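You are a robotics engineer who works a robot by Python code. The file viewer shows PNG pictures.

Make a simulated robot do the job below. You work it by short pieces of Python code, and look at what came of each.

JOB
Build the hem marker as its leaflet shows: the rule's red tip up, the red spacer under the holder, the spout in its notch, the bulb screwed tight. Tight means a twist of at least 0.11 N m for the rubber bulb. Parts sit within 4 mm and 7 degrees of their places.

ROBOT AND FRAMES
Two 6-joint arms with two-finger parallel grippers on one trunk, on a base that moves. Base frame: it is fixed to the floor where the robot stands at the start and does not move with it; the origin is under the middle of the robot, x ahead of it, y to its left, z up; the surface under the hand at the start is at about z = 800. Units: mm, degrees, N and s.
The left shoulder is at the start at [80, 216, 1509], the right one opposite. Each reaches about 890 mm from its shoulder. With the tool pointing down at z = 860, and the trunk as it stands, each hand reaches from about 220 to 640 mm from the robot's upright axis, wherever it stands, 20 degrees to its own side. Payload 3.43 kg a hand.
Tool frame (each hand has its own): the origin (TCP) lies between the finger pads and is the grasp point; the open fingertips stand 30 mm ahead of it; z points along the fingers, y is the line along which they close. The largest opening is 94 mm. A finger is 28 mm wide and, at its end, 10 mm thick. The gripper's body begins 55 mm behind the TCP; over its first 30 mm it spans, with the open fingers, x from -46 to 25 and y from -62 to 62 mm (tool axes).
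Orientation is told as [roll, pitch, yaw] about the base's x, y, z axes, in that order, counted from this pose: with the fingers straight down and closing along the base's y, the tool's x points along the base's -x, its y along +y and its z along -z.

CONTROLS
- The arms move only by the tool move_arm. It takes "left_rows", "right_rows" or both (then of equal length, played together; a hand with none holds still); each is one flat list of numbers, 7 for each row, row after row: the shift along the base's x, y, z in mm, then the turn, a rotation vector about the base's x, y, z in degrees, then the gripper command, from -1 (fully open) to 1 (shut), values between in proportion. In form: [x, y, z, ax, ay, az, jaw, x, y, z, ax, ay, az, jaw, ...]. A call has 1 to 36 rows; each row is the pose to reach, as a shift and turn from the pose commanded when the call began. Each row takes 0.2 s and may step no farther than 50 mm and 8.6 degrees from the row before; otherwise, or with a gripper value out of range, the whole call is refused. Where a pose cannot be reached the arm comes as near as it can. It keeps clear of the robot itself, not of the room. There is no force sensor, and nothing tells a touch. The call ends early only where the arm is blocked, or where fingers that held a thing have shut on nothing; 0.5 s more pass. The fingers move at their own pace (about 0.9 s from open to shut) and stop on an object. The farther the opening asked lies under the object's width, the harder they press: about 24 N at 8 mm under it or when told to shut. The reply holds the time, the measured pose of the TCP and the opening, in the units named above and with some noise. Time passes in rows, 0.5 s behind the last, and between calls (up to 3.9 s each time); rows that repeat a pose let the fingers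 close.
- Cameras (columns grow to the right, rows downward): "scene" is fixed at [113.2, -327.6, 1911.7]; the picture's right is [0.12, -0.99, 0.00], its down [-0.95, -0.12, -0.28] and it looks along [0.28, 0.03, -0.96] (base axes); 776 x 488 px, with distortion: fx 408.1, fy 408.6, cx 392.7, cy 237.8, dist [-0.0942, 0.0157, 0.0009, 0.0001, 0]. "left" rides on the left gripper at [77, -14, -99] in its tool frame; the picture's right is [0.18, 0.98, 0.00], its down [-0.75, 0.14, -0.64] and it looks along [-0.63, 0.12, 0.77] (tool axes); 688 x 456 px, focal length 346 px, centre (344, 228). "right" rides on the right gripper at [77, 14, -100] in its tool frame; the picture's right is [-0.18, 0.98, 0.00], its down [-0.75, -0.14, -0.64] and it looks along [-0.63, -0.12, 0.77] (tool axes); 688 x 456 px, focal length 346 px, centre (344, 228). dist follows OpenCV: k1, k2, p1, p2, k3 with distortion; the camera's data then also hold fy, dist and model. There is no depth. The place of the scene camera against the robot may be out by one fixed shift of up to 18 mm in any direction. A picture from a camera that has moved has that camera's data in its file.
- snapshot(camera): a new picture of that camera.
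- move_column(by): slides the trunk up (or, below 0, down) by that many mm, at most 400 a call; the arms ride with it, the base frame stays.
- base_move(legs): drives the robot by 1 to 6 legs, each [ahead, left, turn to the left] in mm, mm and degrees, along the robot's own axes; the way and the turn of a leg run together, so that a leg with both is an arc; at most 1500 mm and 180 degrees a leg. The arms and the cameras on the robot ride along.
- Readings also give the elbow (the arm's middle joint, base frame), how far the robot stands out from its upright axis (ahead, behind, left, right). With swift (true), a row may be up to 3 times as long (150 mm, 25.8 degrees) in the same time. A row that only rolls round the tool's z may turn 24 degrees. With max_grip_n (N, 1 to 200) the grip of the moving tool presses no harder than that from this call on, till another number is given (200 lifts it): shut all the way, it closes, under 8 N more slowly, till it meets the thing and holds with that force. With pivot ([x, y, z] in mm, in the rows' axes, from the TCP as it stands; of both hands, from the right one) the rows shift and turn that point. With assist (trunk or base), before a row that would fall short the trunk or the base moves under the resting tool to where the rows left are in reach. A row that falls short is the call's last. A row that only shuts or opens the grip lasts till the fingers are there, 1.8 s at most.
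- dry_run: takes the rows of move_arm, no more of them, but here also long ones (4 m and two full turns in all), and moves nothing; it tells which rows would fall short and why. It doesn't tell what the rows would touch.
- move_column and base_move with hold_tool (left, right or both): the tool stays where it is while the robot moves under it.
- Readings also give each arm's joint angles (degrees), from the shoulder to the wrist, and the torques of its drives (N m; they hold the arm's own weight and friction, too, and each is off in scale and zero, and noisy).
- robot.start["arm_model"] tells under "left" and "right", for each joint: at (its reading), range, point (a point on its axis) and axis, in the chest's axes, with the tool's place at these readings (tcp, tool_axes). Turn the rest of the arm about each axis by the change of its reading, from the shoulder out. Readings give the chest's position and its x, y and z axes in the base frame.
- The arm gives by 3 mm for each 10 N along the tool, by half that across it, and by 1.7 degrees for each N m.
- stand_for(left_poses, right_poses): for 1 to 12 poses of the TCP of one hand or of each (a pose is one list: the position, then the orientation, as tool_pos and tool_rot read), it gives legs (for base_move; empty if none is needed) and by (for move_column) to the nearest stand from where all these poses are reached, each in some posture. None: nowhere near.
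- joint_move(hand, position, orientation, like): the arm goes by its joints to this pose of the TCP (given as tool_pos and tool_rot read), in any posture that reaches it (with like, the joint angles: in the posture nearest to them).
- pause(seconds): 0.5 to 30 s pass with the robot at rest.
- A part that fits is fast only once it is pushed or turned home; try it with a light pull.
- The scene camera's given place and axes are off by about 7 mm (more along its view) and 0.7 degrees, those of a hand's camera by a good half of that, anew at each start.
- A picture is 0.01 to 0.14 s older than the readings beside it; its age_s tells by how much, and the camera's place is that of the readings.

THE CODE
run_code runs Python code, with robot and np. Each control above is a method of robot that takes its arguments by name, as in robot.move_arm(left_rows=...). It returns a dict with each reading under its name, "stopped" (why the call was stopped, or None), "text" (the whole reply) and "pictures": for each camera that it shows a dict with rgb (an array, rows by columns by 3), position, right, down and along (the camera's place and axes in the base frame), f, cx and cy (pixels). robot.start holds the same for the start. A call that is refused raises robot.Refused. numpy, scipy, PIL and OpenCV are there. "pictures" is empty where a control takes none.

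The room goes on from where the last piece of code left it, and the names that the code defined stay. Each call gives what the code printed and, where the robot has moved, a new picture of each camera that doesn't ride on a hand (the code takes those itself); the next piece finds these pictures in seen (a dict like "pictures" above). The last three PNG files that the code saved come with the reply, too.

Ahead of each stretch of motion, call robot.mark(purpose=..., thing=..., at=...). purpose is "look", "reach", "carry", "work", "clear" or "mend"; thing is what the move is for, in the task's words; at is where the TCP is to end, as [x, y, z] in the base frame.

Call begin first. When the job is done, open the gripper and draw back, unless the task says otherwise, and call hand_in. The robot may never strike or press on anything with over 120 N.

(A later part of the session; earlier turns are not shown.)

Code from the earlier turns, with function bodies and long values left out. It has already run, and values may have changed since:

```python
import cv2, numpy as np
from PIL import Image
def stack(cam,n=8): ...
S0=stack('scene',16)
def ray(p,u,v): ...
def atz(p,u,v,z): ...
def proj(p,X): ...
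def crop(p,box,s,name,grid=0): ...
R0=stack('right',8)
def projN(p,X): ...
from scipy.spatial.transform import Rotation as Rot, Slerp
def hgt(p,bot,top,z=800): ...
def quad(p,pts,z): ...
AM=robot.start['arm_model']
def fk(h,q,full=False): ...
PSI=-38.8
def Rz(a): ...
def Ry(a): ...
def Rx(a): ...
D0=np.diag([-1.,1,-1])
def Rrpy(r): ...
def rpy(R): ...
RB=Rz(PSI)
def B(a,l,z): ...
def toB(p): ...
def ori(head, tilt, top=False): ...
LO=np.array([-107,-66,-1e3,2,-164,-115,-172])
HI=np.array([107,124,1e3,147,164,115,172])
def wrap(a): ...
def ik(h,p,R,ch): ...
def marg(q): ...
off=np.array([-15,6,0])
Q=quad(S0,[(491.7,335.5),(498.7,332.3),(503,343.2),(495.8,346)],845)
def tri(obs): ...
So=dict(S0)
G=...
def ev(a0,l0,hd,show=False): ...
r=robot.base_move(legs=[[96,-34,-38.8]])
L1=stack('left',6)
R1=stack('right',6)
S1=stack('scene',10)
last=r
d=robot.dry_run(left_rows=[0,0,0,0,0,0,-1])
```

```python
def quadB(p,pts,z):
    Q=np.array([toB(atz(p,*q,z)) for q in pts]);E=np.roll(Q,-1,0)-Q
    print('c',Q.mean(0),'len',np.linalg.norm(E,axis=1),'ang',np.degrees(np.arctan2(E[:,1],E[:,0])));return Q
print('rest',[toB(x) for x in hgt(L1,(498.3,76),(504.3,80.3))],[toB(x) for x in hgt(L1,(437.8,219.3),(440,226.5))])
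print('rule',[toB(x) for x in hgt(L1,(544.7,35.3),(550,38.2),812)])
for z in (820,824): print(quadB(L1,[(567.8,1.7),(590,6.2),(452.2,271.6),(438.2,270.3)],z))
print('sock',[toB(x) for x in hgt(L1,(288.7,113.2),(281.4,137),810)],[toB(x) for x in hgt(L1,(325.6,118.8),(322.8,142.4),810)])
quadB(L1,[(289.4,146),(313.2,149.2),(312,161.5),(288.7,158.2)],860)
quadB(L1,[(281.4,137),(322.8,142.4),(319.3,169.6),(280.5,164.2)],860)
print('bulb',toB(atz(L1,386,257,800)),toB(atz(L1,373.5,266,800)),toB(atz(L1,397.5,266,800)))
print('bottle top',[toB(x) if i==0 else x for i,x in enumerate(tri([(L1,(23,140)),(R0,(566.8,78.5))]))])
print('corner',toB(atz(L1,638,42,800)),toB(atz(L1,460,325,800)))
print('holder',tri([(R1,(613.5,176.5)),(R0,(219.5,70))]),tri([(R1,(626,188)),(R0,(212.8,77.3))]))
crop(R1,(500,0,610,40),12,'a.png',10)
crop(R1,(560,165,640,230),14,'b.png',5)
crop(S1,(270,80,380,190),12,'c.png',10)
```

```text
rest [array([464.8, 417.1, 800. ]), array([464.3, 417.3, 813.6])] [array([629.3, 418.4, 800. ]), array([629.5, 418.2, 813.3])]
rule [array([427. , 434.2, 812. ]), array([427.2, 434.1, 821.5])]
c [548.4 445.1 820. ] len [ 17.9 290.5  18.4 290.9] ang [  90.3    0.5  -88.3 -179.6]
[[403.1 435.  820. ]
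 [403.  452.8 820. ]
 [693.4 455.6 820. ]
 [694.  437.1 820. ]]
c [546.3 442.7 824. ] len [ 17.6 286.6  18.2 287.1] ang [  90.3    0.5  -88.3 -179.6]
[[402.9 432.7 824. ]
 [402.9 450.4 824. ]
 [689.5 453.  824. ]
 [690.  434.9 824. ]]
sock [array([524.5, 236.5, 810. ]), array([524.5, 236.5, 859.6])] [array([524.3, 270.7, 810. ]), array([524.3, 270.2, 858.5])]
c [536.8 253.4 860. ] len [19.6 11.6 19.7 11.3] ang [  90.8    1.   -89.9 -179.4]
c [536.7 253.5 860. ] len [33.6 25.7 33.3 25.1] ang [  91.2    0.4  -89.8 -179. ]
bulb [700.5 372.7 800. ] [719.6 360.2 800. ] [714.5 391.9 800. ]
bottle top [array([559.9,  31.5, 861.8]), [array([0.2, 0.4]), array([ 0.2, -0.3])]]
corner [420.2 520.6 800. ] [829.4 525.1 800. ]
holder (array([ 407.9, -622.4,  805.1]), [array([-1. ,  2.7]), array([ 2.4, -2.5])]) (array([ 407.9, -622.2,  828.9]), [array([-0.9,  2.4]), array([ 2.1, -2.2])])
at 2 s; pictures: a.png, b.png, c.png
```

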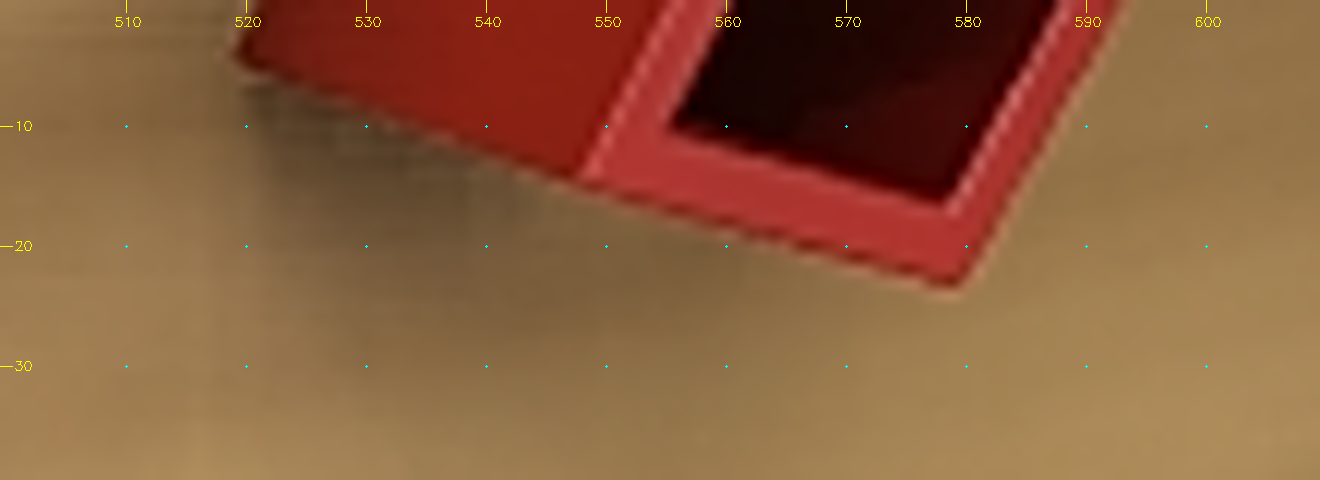

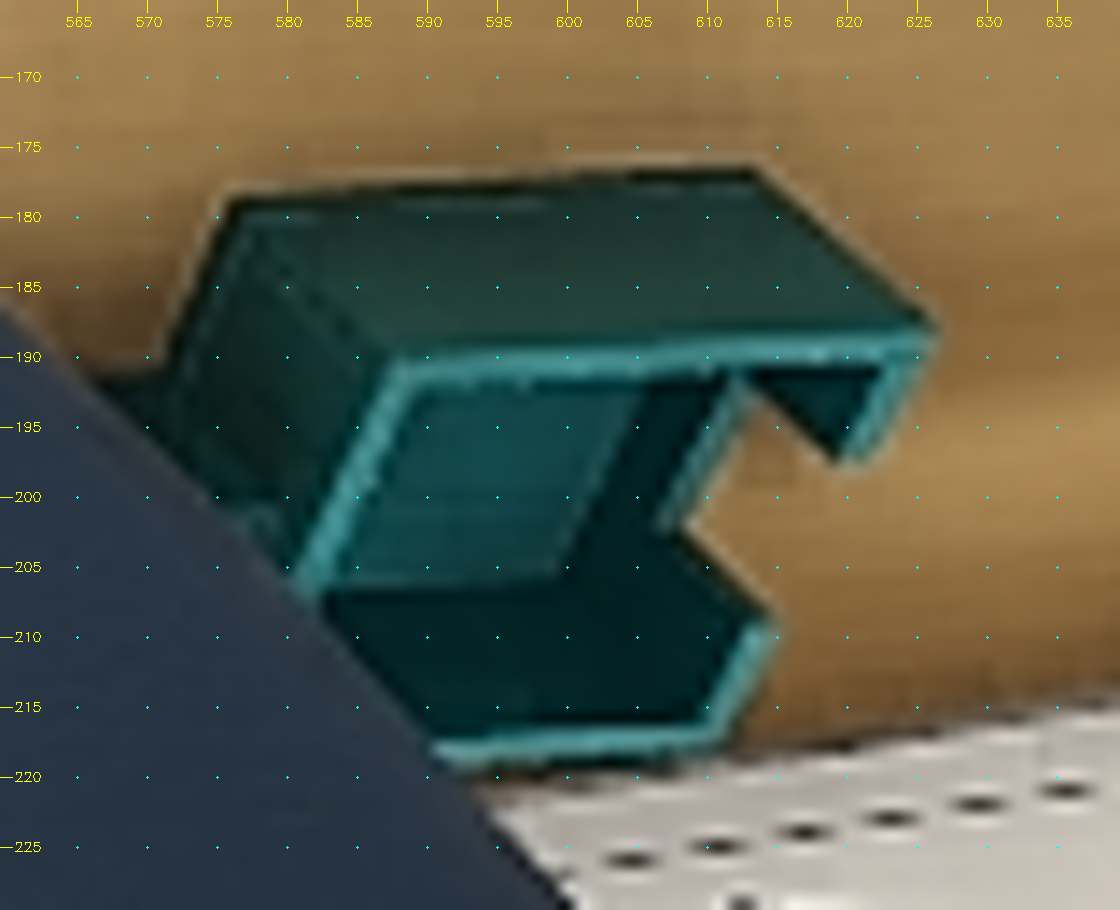

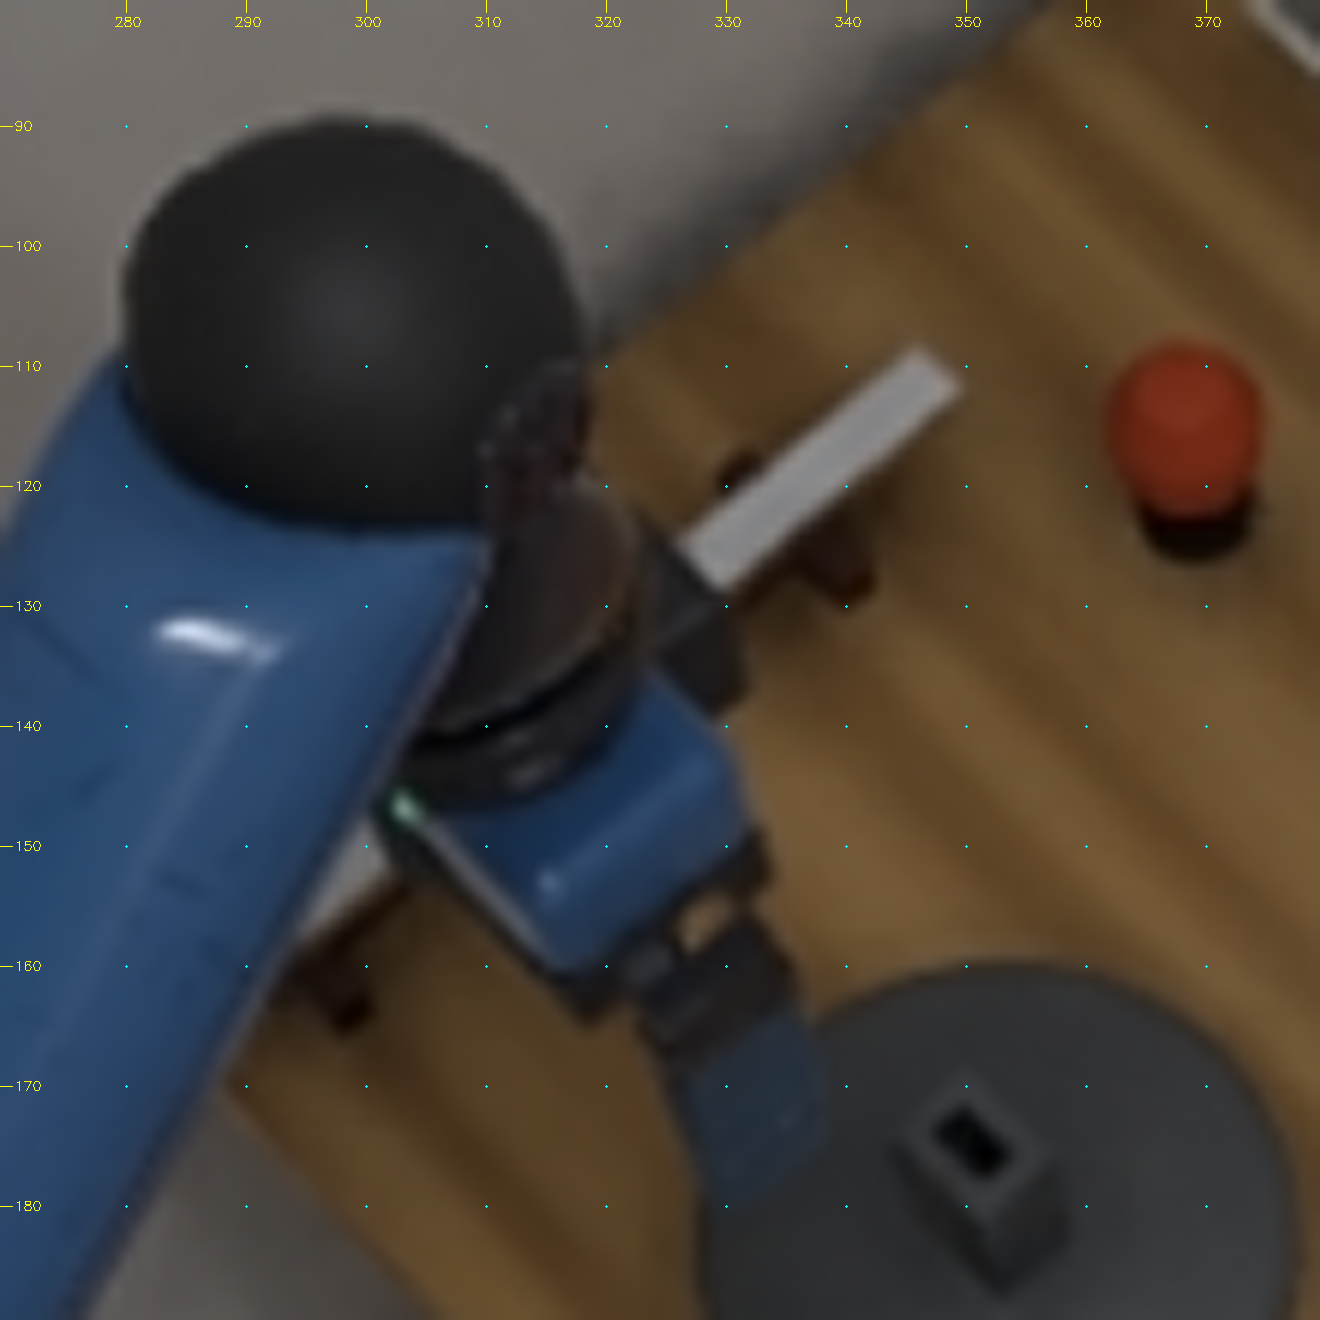

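```python
print([toB(x) for x in hgt(R1,(518.8,4.5),(548,14.5))])
quadB(R1,[(548,14.5),(579.5,23.6),(593,0),(555.5,0)],846)
quadB(R1,[(555,10.2),(578,16.5),(587.5,0),(560.5,0)],846)
print('black',[toB(x) for x in hgt(R1,(413.5,214),(417,223))])
print('bar',toB(atz(L1,516,84,800)))
HD=-39.85
CH=[np.array([79.7,-66,1508.3]),Rz(HD)]
CMD={h:[CH[0]+CH[1]@np.array(AM[h]['tcp']),Rz(HD)@D0,-1.] for h in AM}
print(CMD['left'][0],CMD['right'][0])
def jaw(w): return 1-2*w/94.
def path(h,wps,n=None,vmax=42,wmax=7.8,rnd=0.5):
    # wps: list of (pos,R,jaw); corners are rounded; eased ends
    pts=[CMD[h]]+[list(w) for w in wps]
    for i in range(1,len(pts)):
        for k in range(3):
            if pts[i][k] is None: pts[i][k]=pts[i-1][k]
    cost=[max(np.linalg.norm(b[0]-a[0])/vmax,np.degrees(Rot.from_matrix(b[1]@a[1].T).magnitude())/wmax,1e-3) for a,b in zip(pts,pts[1:])]
    T=np.r_[0,np.cumsum(cost)];tot=T[-1]
    need=int(np.ceil(tot+(1 if tot>1 else 0)))
    if n is None: n=need
    if n=='n': return need
    w=np.ones(n)
    if n>2: w[0]=w[-1]=.5
    s=np.cumsum(w)/w.sum()*tot
    sl=Slerp(T,Rot.from_matrix([p[1] for p in pts]));Pp=np.array([p[0] for p in pts]);J=[p[2] for p in pts];out=[]
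    for t in s:
        t=min(t,tot);hw=min(rnd,t,tot-t);tt=np.clip(t+np.linspace(-hw,hw,7),0,tot)
        out.append([np.array([np.interp(tt,T,Pp[:,k]).mean() for k in range(3)]),sl(tt).mean().as_matrix(),float(np.interp(t,T,J))])
    return out
def rows(h,ps):
    p0,R0_,_=CMD[h];o=[]
    for p,R,j in ps: o+=list(p-p0)+list(np.degrees(Rot.from_matrix(R@R0_.T).as_rotvec()))+[float(np.clip(j,-1,1))]
    return [float(x) for x in o]
def check(h,ps,dz=0,every=3):
    for i,(p,R,j) in enumerate(ps):
        if i%every==0 or i==len(ps)-1:
            ch=(CH[0]+[0,0,dz],CH[1]);q=ik(h,p,R,ch)
            if q:
                pts=fk(h,q[0],True)[2]
                print(i,toB(p).round(),q[0].round(),'m%.0f'%marg(q[0]),'el',toB(ch[0]+ch[1]@pts[3]).round(),'wr',toB(ch[0]+ch[1]@pts[5]).round())
            else: print(i,toB(p).round(),'OUT')
LOG=[]
def rep(r,hs=('left','right')):
    for h in hs:
        e=toB(np.array(r[h+'_tool_pos'])-CMD[h][0]);er=toB(np.degrees(Rot.from_matrix(Rrpy(r[h+'_tool_rot'])@CMD[h][1].T).as_rotvec()))
        print(h,'cmd',toB(CMD[h][0]),'err',e,er,'w',r[h+'_gripper_width'],'q',r[h+'_joint angles'],'tq',r[h+'_joint torques'])
    print('t',r['t'],'stopped',r['stopped'],'trunk',r['trunk travel left (down, up)'])
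def go(left=None,right=None,quiet=False,**kw):
    global last
    a={};D={h:p for h,p in (('left',left),('right',right)) if p is not None}
    n=max(len(p) for p in D.values())
    for h in D: D[h]=D[h]+[D[h][-1]]*(n-len(D[h]));a[h+'_rows']=rows(h,D[h])
    r=robot.move_arm(**a,**kw);last=r
    for h in D: CMD[h]=list(D[h][-1])
    LOG.append((r,{h:list(CMD[h]) for h in CMD}))
    if not quiet: rep(r,list(D))
    if r['stopped']: print(r['text'])
    return r
def dry(left=None,right=None):
    D={h:p for h,p in (('left',left),('right',right)) if p is not None};n=max(len(p) for p in D.values())
    t=robot.dry_run(**{h+'_rows':rows(h,p+[p[-1]]*(n-len(p))) for h,p in D.items()})['text'];print(t);return t.strip()=='every row is in reach'
pl=path('left',[(B(520,444,890),ori(0.5,28),jaw(50))]);check('left',pl,-75)
pr=path('right',[(B(480,-392,885),ori(64,55,1),jaw(55))]);check('right',pr,-75)
crop(S1,(545,355,680,450),10,'c.png',10)
```

```text
[array([ 503. , -356.4,  800. ]), array([ 502.6, -356.2,  855.7])]
c [ 504.8 -336.4  846. ] len [27.8 16.  28.4  9.7] ang [  65.5  155.9 -101.7  -24.3]
c [ 503.  -335.8  846. ] len [19.9 11.1 20.4  6.8] ang [  66.2  155.1 -101.7  -25.2]
black [array([ 716.4, -464.3,  800. ]), array([ 716.2, -462.8,  819.2])]
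bar [468.7 435.9 800. ]
[ 543.1  -77.5 1020.2] [  73.6 -717.1 1060.8]
0 [ 476.  294. 1009.] [  17.   -5.    0.  128.    1. -121.  -17.] m-6 el [ 194.  215. 1069.] wr [ 468.  294. 1214.]
3 [500. 376. 944.] [ 34.  -7.   0. 117.   9. -96. -31.] m19 el [ 180.  208. 1069.] wr [ 442.  376. 1141.]
6 [520. 444. 890.] [ 45.  -4.   0. 101.  19. -77. -45.] m38 el [ 195.  220. 1069.] wr [ 424.  443. 1071.]
0 [ 506. -509. 1055.] [  41.   21.    0.  104.    1. -127.  -37.] m-12 el [ 301. -327. 1108.] wr [ 509. -515. 1260.]
3 [ 501. -486. 1022.] [  42.   21.    0.   97.    8. -130.  -14.] m-15 el [ 299. -330. 1108.] wr [ 518. -533. 1221.]
6 [ 496. -464.  989.] [  44.   20.    0.   89.   19. -129.    9.] m-14 el [ 291. -330. 1105.] wr [ 511. -551. 1174.]
9 [ 491. -441.  956.] [  47.   18.    0.   83.   30. -125.   30.] m-10 el [ 276. -326. 1099.] wr [ 489. -563. 1121.]
12 [ 486. -418.  923.] [  50.   14.    0.   78.   39. -119.   48.] m-4 el [ 256. -314. 1090.] wr [ 455. -563. 1066.]
15 [ 481. -396.  890.] [  53.    9.    0.   75.   48. -110.   64.] m5 el [ 233. -293. 1081.] wr [ 414. -547. 1011.]
16 [ 480. -392.  885.] [  54.    8.    0.   75.   49. -109.   66.] m6 el [ 228. -289. 1079.] wr [ 406. -543. 1003.]
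at 2 s; pictures: c.png
```

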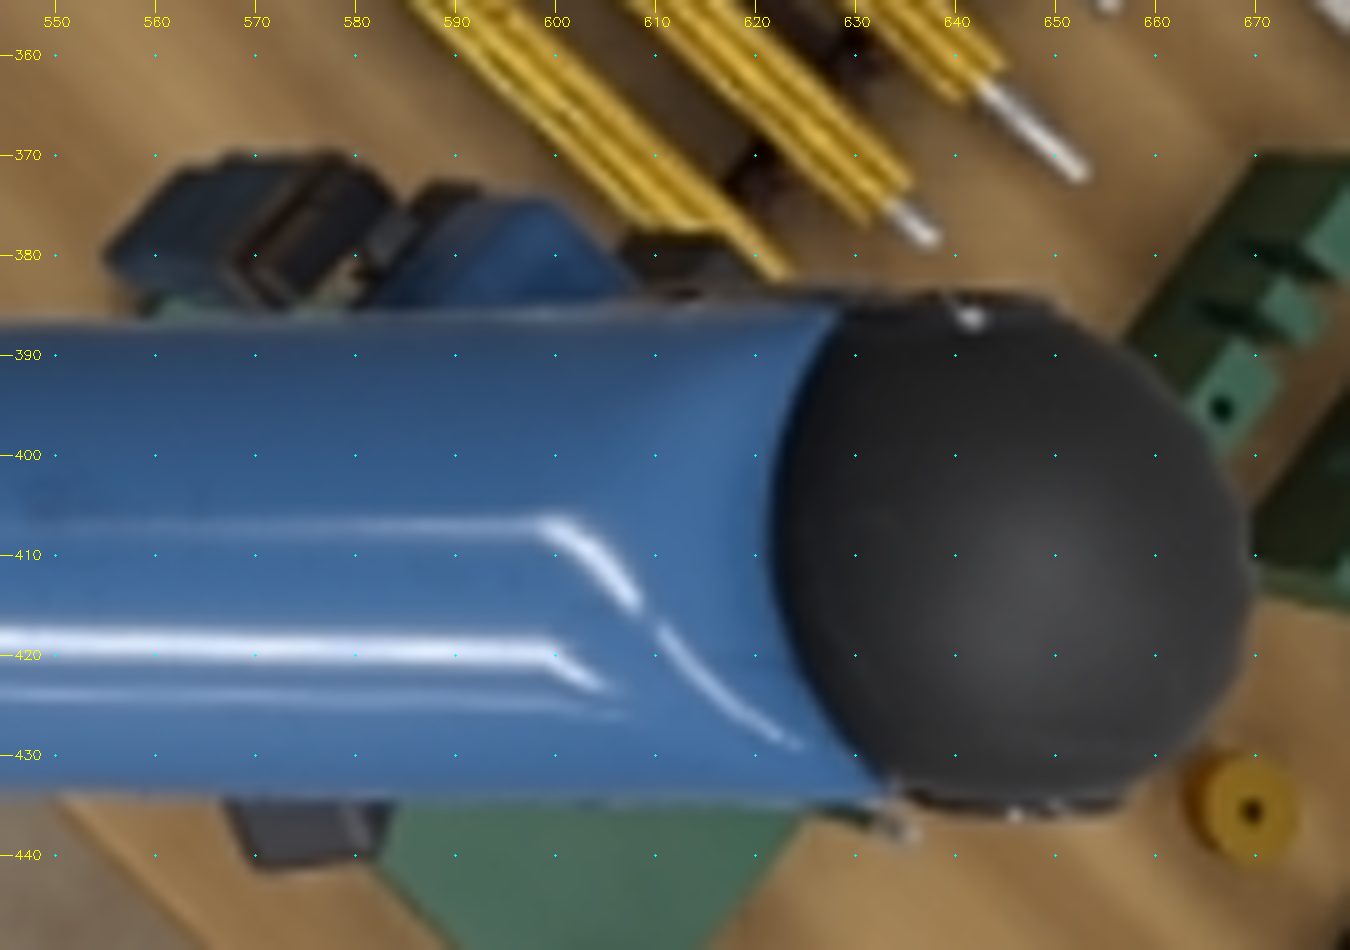

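```python
def column(by,**kw):
    global last
    r=robot.move_column(by=by,**kw);last=r
    CH[0]=CH[0]+[0,0,by]
    for h in CMD:
        if kw.get('hold_tool') not in (h,'both'): CMD[h][0]=CMD[h][0]+[0,0,by]
    LOG.append((r,{h:list(CMD[h]) for h in CMD}));rep(r);return r
def snap(h,n=6):
    p=stack(h,n)
    if h!='scene':
        p['h']=h;p['cmd']=(CMD[h][0].copy(),CMD[h][1].copy());p['meas']=(np.array(last[h+'_tool_pos']),Rrpy(last[h+'_tool_rot']));p['q']=np.array(last[h+'_joint angles']);p['trunk']=last['trunk travel left (down, up)'][1]
    return p
robot.mark(purpose='reach',thing='rule and red spacer',at=B(520,444,890).round().tolist())
column(-60)
pr=path('right',[(B(478,-387,885),ori(65.5,55,1),jaw(55))]);check('right',pr)
pl=path('left',[(B(520,444,890),ori(0.5,28),jaw(50))],n=len(pr));check('left',pl)
if dry(pl,pr):
    go(pl,pr)
    L2=snap('left');R2=snap('right')
    crop(L2,(0,0,688,456),2,'l.png',50);crop(R2,(0,0,688,456),2,'r.png',50)
```

```text
left cmd [471.8 279.9 960.2] err [1.2 0.4 0.8] [-0.  -0.1 -0. ] w 94.1 q [14.3, -8.5, 0.0, 119.8, 0.0, -111.1, -14.3] tq [0.22, 5.98, 0.39, 5.04, 0.09, -0.05, -0.03]
right cmd [ 506.7 -512.8 1000.8] err [-1.3  0.4  0.2] [-0.  -0.1  0. ] w 94.0 q [40.9, 16.0, 0.0, 98.0, 0.0, -114.0, -40.9] tq [0.02, 11.55, 0.19, 5.84, 0.03, 0.12, -0.05]
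t 3.4 stopped None trunk [-780.0, 60.0]
0 [ 506. -509.  997.] [  41.   16.    0.   97.    1. -115.  -37.] m-0 el [ 282. -310. 1111.] wr [ 509. -515. 1202.]
3 [ 500. -485.  975.] [  42.   18.    0.   89.    7. -120.  -16.] m-5 el [ 287. -318. 1115.] wr [ 518. -531. 1174.]
6 [ 495. -462.  954.] [  44.   18.    0.   82.   17. -121.    5.] m-6 el [ 285. -324. 1116.] wr [ 512. -548. 1139.]
9 [ 490. -438.  932.] [  47.   17.    0.   77.   27. -120.   25.] m-5 el [ 275. -324. 1113.] wr [ 491. -559. 1097.]
12 [ 484. -415.  910.] [  50.   14.    0.   73.   37. -115.   44.] m-0 el [ 258. -315. 1106.] wr [ 457. -559. 1053.]
15 [ 479. -391.  889.] [  53.    9.    0.   72.   47. -109.   61.] m6 el [ 235. -295. 1097.] wr [ 416. -544. 1010.]
16 [ 478. -387.  885.] [  53.    8.    0.   72.   48. -108.   63.] m7 el [ 231. -291. 1095.] wr [ 408. -540. 1003.]
0 [473. 285. 958.] [  15.   -9.    0.  119.    0. -110.  -15.] m5 el [ 170.  208. 1085.] wr [ 470.  285. 1163.]
3 [482. 316. 945.] [  22.   -9.    0.  117.    2. -102.  -21.] m13 el [ 167.  205. 1085.] wr [ 461.  316. 1149.]
6 [491. 347. 932.] [ 28.  -9.   0. 114.   5. -95. -26.] m20 el [ 169.  204. 1085.] wr [ 451.  347. 1133.]
9 [500. 377. 919.] [ 34.  -8.   0. 110.   9. -88. -32.] m27 el [ 175.  205. 1084.] wr [ 442.  377. 1115.]
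12 [509. 408. 905.] [ 39.  -7.   0. 105.  13. -81. -38.] m34 el [ 183.  209. 1084.] wr [ 433.  408. 1096.]
15 [518. 439. 892.] [ 45.  -5.   0.  99.  19. -75. -45.] m40 el [ 193.  218. 1084.] wr [ 425.  438. 1075.]
16 [520. 444. 890.] [ 45.  -4.   0.  98.  20. -74. -46.] m41 el [ 195.  220. 1084.] wr [ 424.  443. 1071.]
right hand would fall short: row 2, 3, 4, 5, 6, 7, 8, 9, 10, 11, 12, 13, 14, 15, 16, 17 (row 2: joint 5 at its end (1 is at the shoulder); short by 8.0 mm and 6.0 degrees; another posture of the arm reaches the last pose; with assist the robot looks for a place from which the rows are in reach)
at 3 s; pictures: scene
```

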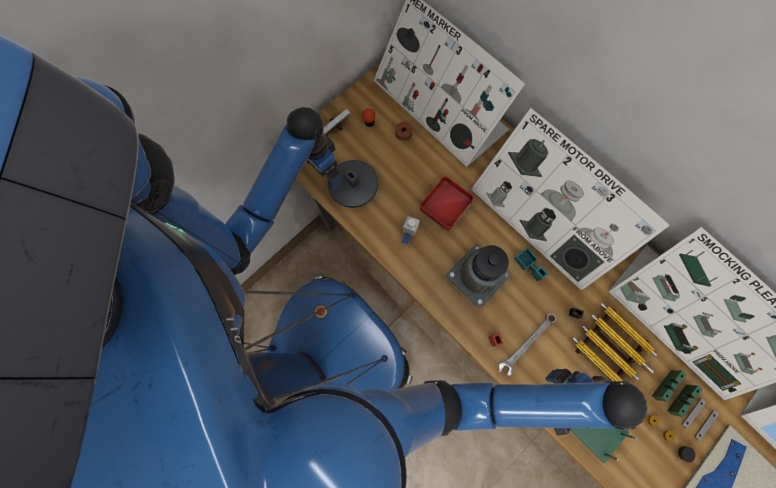

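```python
def fki(h,q,ch=None):
    ch=ch or CH;s=1 if h=='left' else -1
    A=Rz(s*q[0])@Ry(-q[1]);Bq=A@Ry(-q[3]);R=Bq@Rz(s*q[4])@Ry(-q[5])@Rz(s*q[6])@D0
    p=np.array([79.8,s*215.7,.2])+A@[37,0,-362.4]+Bq@[-37,0,-317.5]+205*R[:,2]
    return ch[0]+ch[1]@p,ch[1]@R
def jw(h,a,b,k=12,ba=0,bb=0):
    qa=ik(h,a[0],a[1],CH)[ba];qb=ik(h,b[0],b[1],CH)[bb]
    return [list(fki(h,qa+(qb-qa)*t))+[a[2]+(b[2]-a[2])*t] for t in np.linspace(0,1,k+1)[1:]]
pr=path('right',jw('right',CMD['right'],(B(478,-387,885),ori(65.5,55,1),jaw(55))));check('right',pr)
pl=path('left',[(B(520,444,890),ori(0.5,28),jaw(50))],n=len(pr))
if min(p[0][2] for p in pr)>880 and dry(pl,pr):
    go(pl,pr)
    L2=snap('left');R2=snap('right')
    crop(L2,(0,0,688,456),2,'l.png',50);crop(R2,(0,0,688,456),2,'r.png',50)
```

```text
0 [ 506. -509.  994.] [  41.   16.    0.   97.    2. -114.  -37.] m1 el [ 278. -309. 1110.] wr [ 505. -515. 1199.]
3 [ 500. -485.  958.] [  44.   14.    0.   92.   11. -113.  -16.] m2 el [ 267. -306. 1106.] wr [ 491. -529. 1158.]
6 [ 493. -460.  930.] [  46.   13.    0.   87.   21. -111.    4.] m4 el [ 258. -303. 1103.] wr [ 474. -538. 1118.]
9 [ 487. -435.  909.] [  49.   11.    0.   82.   30. -110.   23.] m5 el [ 249. -300. 1100.] wr [ 455. -543. 1080.]
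12 [ 483. -411.  895.] [  51.   10.    0.   77.   38. -109.   42.] m6 el [ 240. -296. 1098.] wr [ 434. -544. 1043.]
15 [ 479. -390.  886.] [  53.    9.    0.   72.   47. -108.   60.] m7 el [ 232. -292. 1096.] wr [ 412. -541. 1008.]
16 [ 478. -387.  885.] [  53.    8.    0.   72.   48. -108.   63.] m7 el [ 231. -291. 1095.] wr [ 408. -540. 1003.]
every row is in reach
left cmd [520. 444. 890.] err [-1.9  1.8 -1.6] [0.1 0.  0.1] w 50.8 q [45.3, -4.2, 0.0, 98.3, 19.7, -74.0, -45.8] tq [-0.05, 8.45, 0.41, 5.71, 0.45, 0.23, 0.03]
right cmd [ 478. -387.  885.] err [-1.2  1.6  0.2] [ 0.1  0.  -0.1] w 55.0 q [53.4, 8.1, 0.0, 71.9, 48.1, -107.6, 63.6] tq [0.17, 9.75, 0.19, 5.51, 0.86, -0.45, -0.1]
t 7.4 stopped None trunk [-780.0, 60.0]
at 7 s; pictures: scene, l.png, r.png
```

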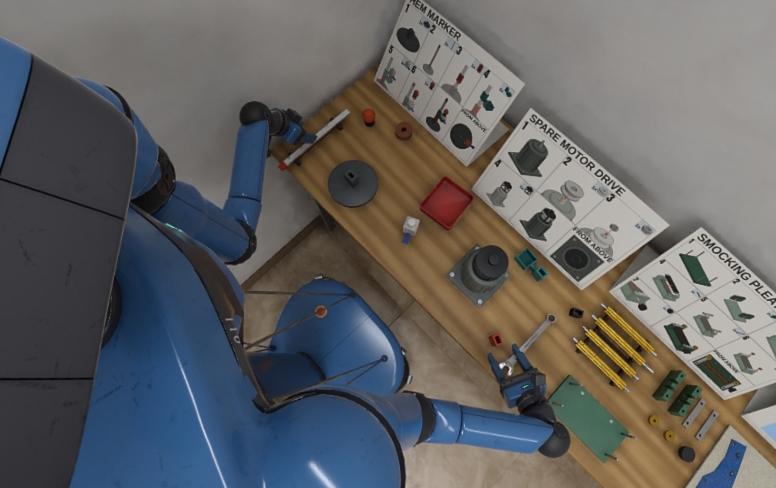

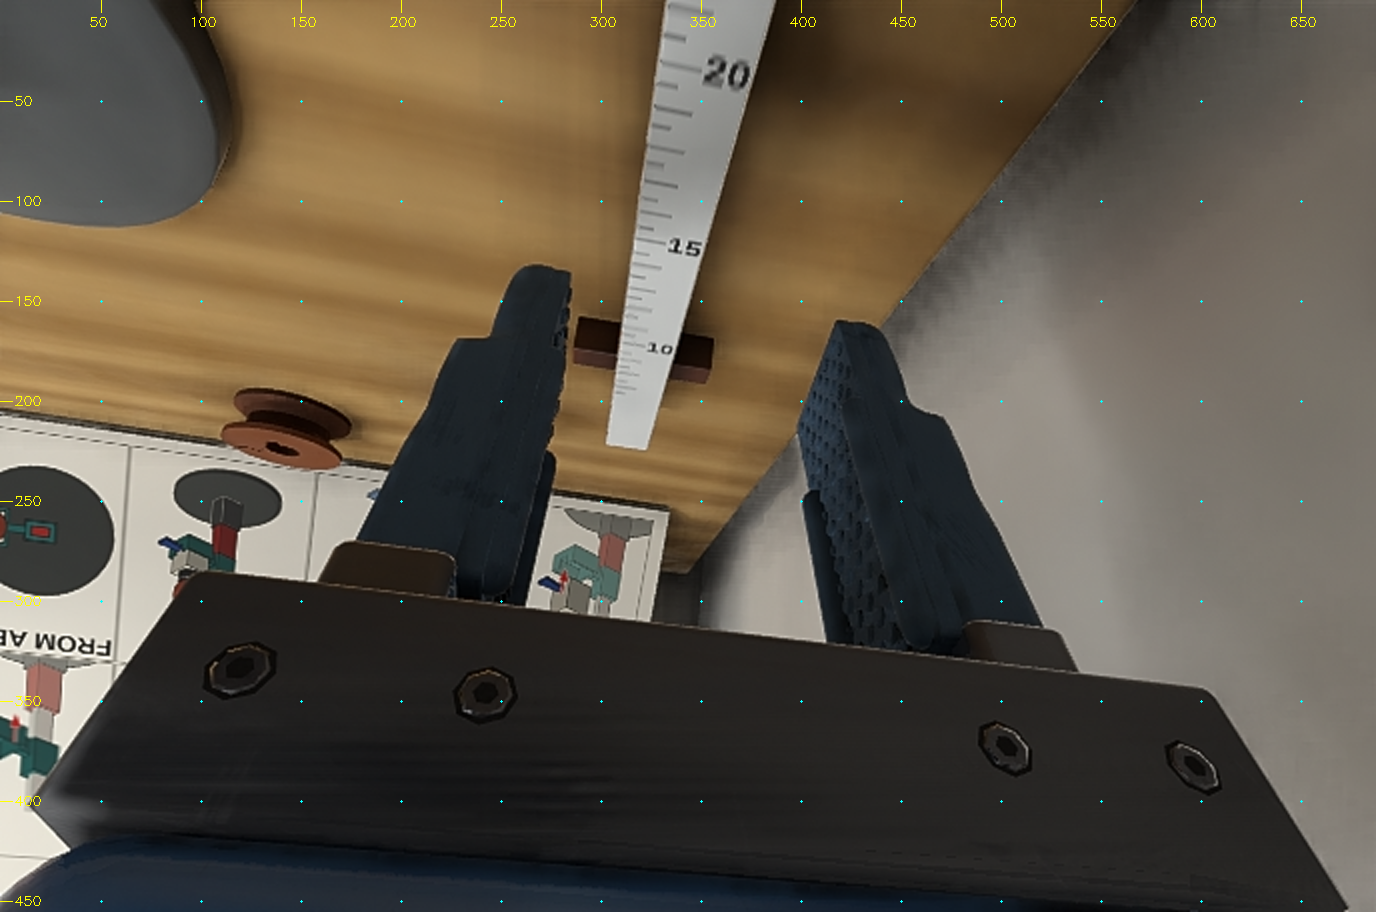

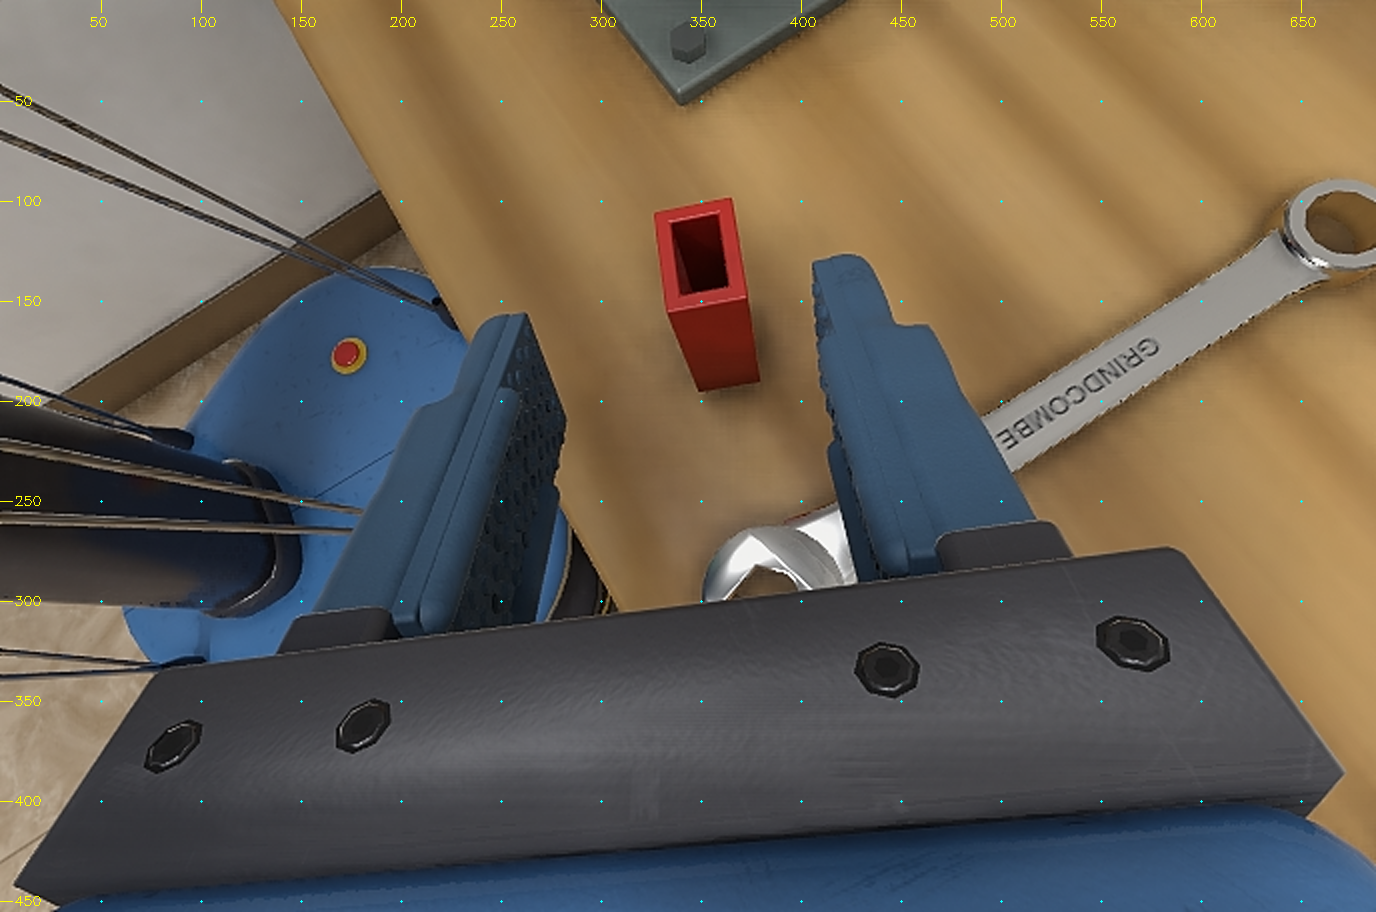

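```python
for p in (L2,R2):
    f=fki(p['h'],p['q']);print(toB(f[0]-p['cmd'][0]),toB(p['meas'][0]-p['cmd'][0]),p['cmd'][1].T@(p['position']-p['cmd'][0]))
def tiles(items,name,half=12,s=14,cols=4,grid=5):
    T=[]
    for p,(u,v) in items:
        u=int(round(u));v=int(round(v));x0=min(max(u-half,0),p['rgb'].shape[1]-2*half);y0=min(max(v-half,0),p['rgb'].shape[0]-2*half)
        q=dict(p);a=p['rgb'].astype(float);sub=a[y0:y0+2*half,x0:x0+2*half];q['rgb']=np.clip((a-sub.min())*255/(sub.max()-sub.min()+1),0,255).astype(np.uint8)
        T.append(crop(q,(x0,y0,x0+2*half,y0+2*half),s,'/tmp/t.jpg',grid))
    while len(T)%cols: T.append(T[0]*0)
    Image.fromarray(np.vstack([np.hstack(T[i:i+cols]) for i in range(0,len(T),cols)])).save(name)
tiles([(L1,x) for x in [(119,334),(242,347),(502,374),(596,384),(227,125),(468,169),(444,221),(229,176)]]+[(L2,x) for x in [(284,135),(417,160),(398,215),(312,222)]],'a.png',18,10)
tiles([(R2,x) for x in [(86,372),(181,362),(443,334),(566,321),(262,156),(406,131),(282,210),(410,185)]]+[(R1,x) for x in [(216,165),(458,121),(241,216),(458,180)]],'b.png',18,10)
crop(R2,(310,90,400,205),11,'c.png',5)
```

```text
[-0.4 -0.2 -0.9] [-1.9  1.8 -1.6] [  79.   -14.2 -100.8]
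[0.  0.5 0.6] [-1.2  1.6  0.2] [ 77.3  11.9 -97.8]
at 7 s; pictures: a.png, b.png, c.png
```

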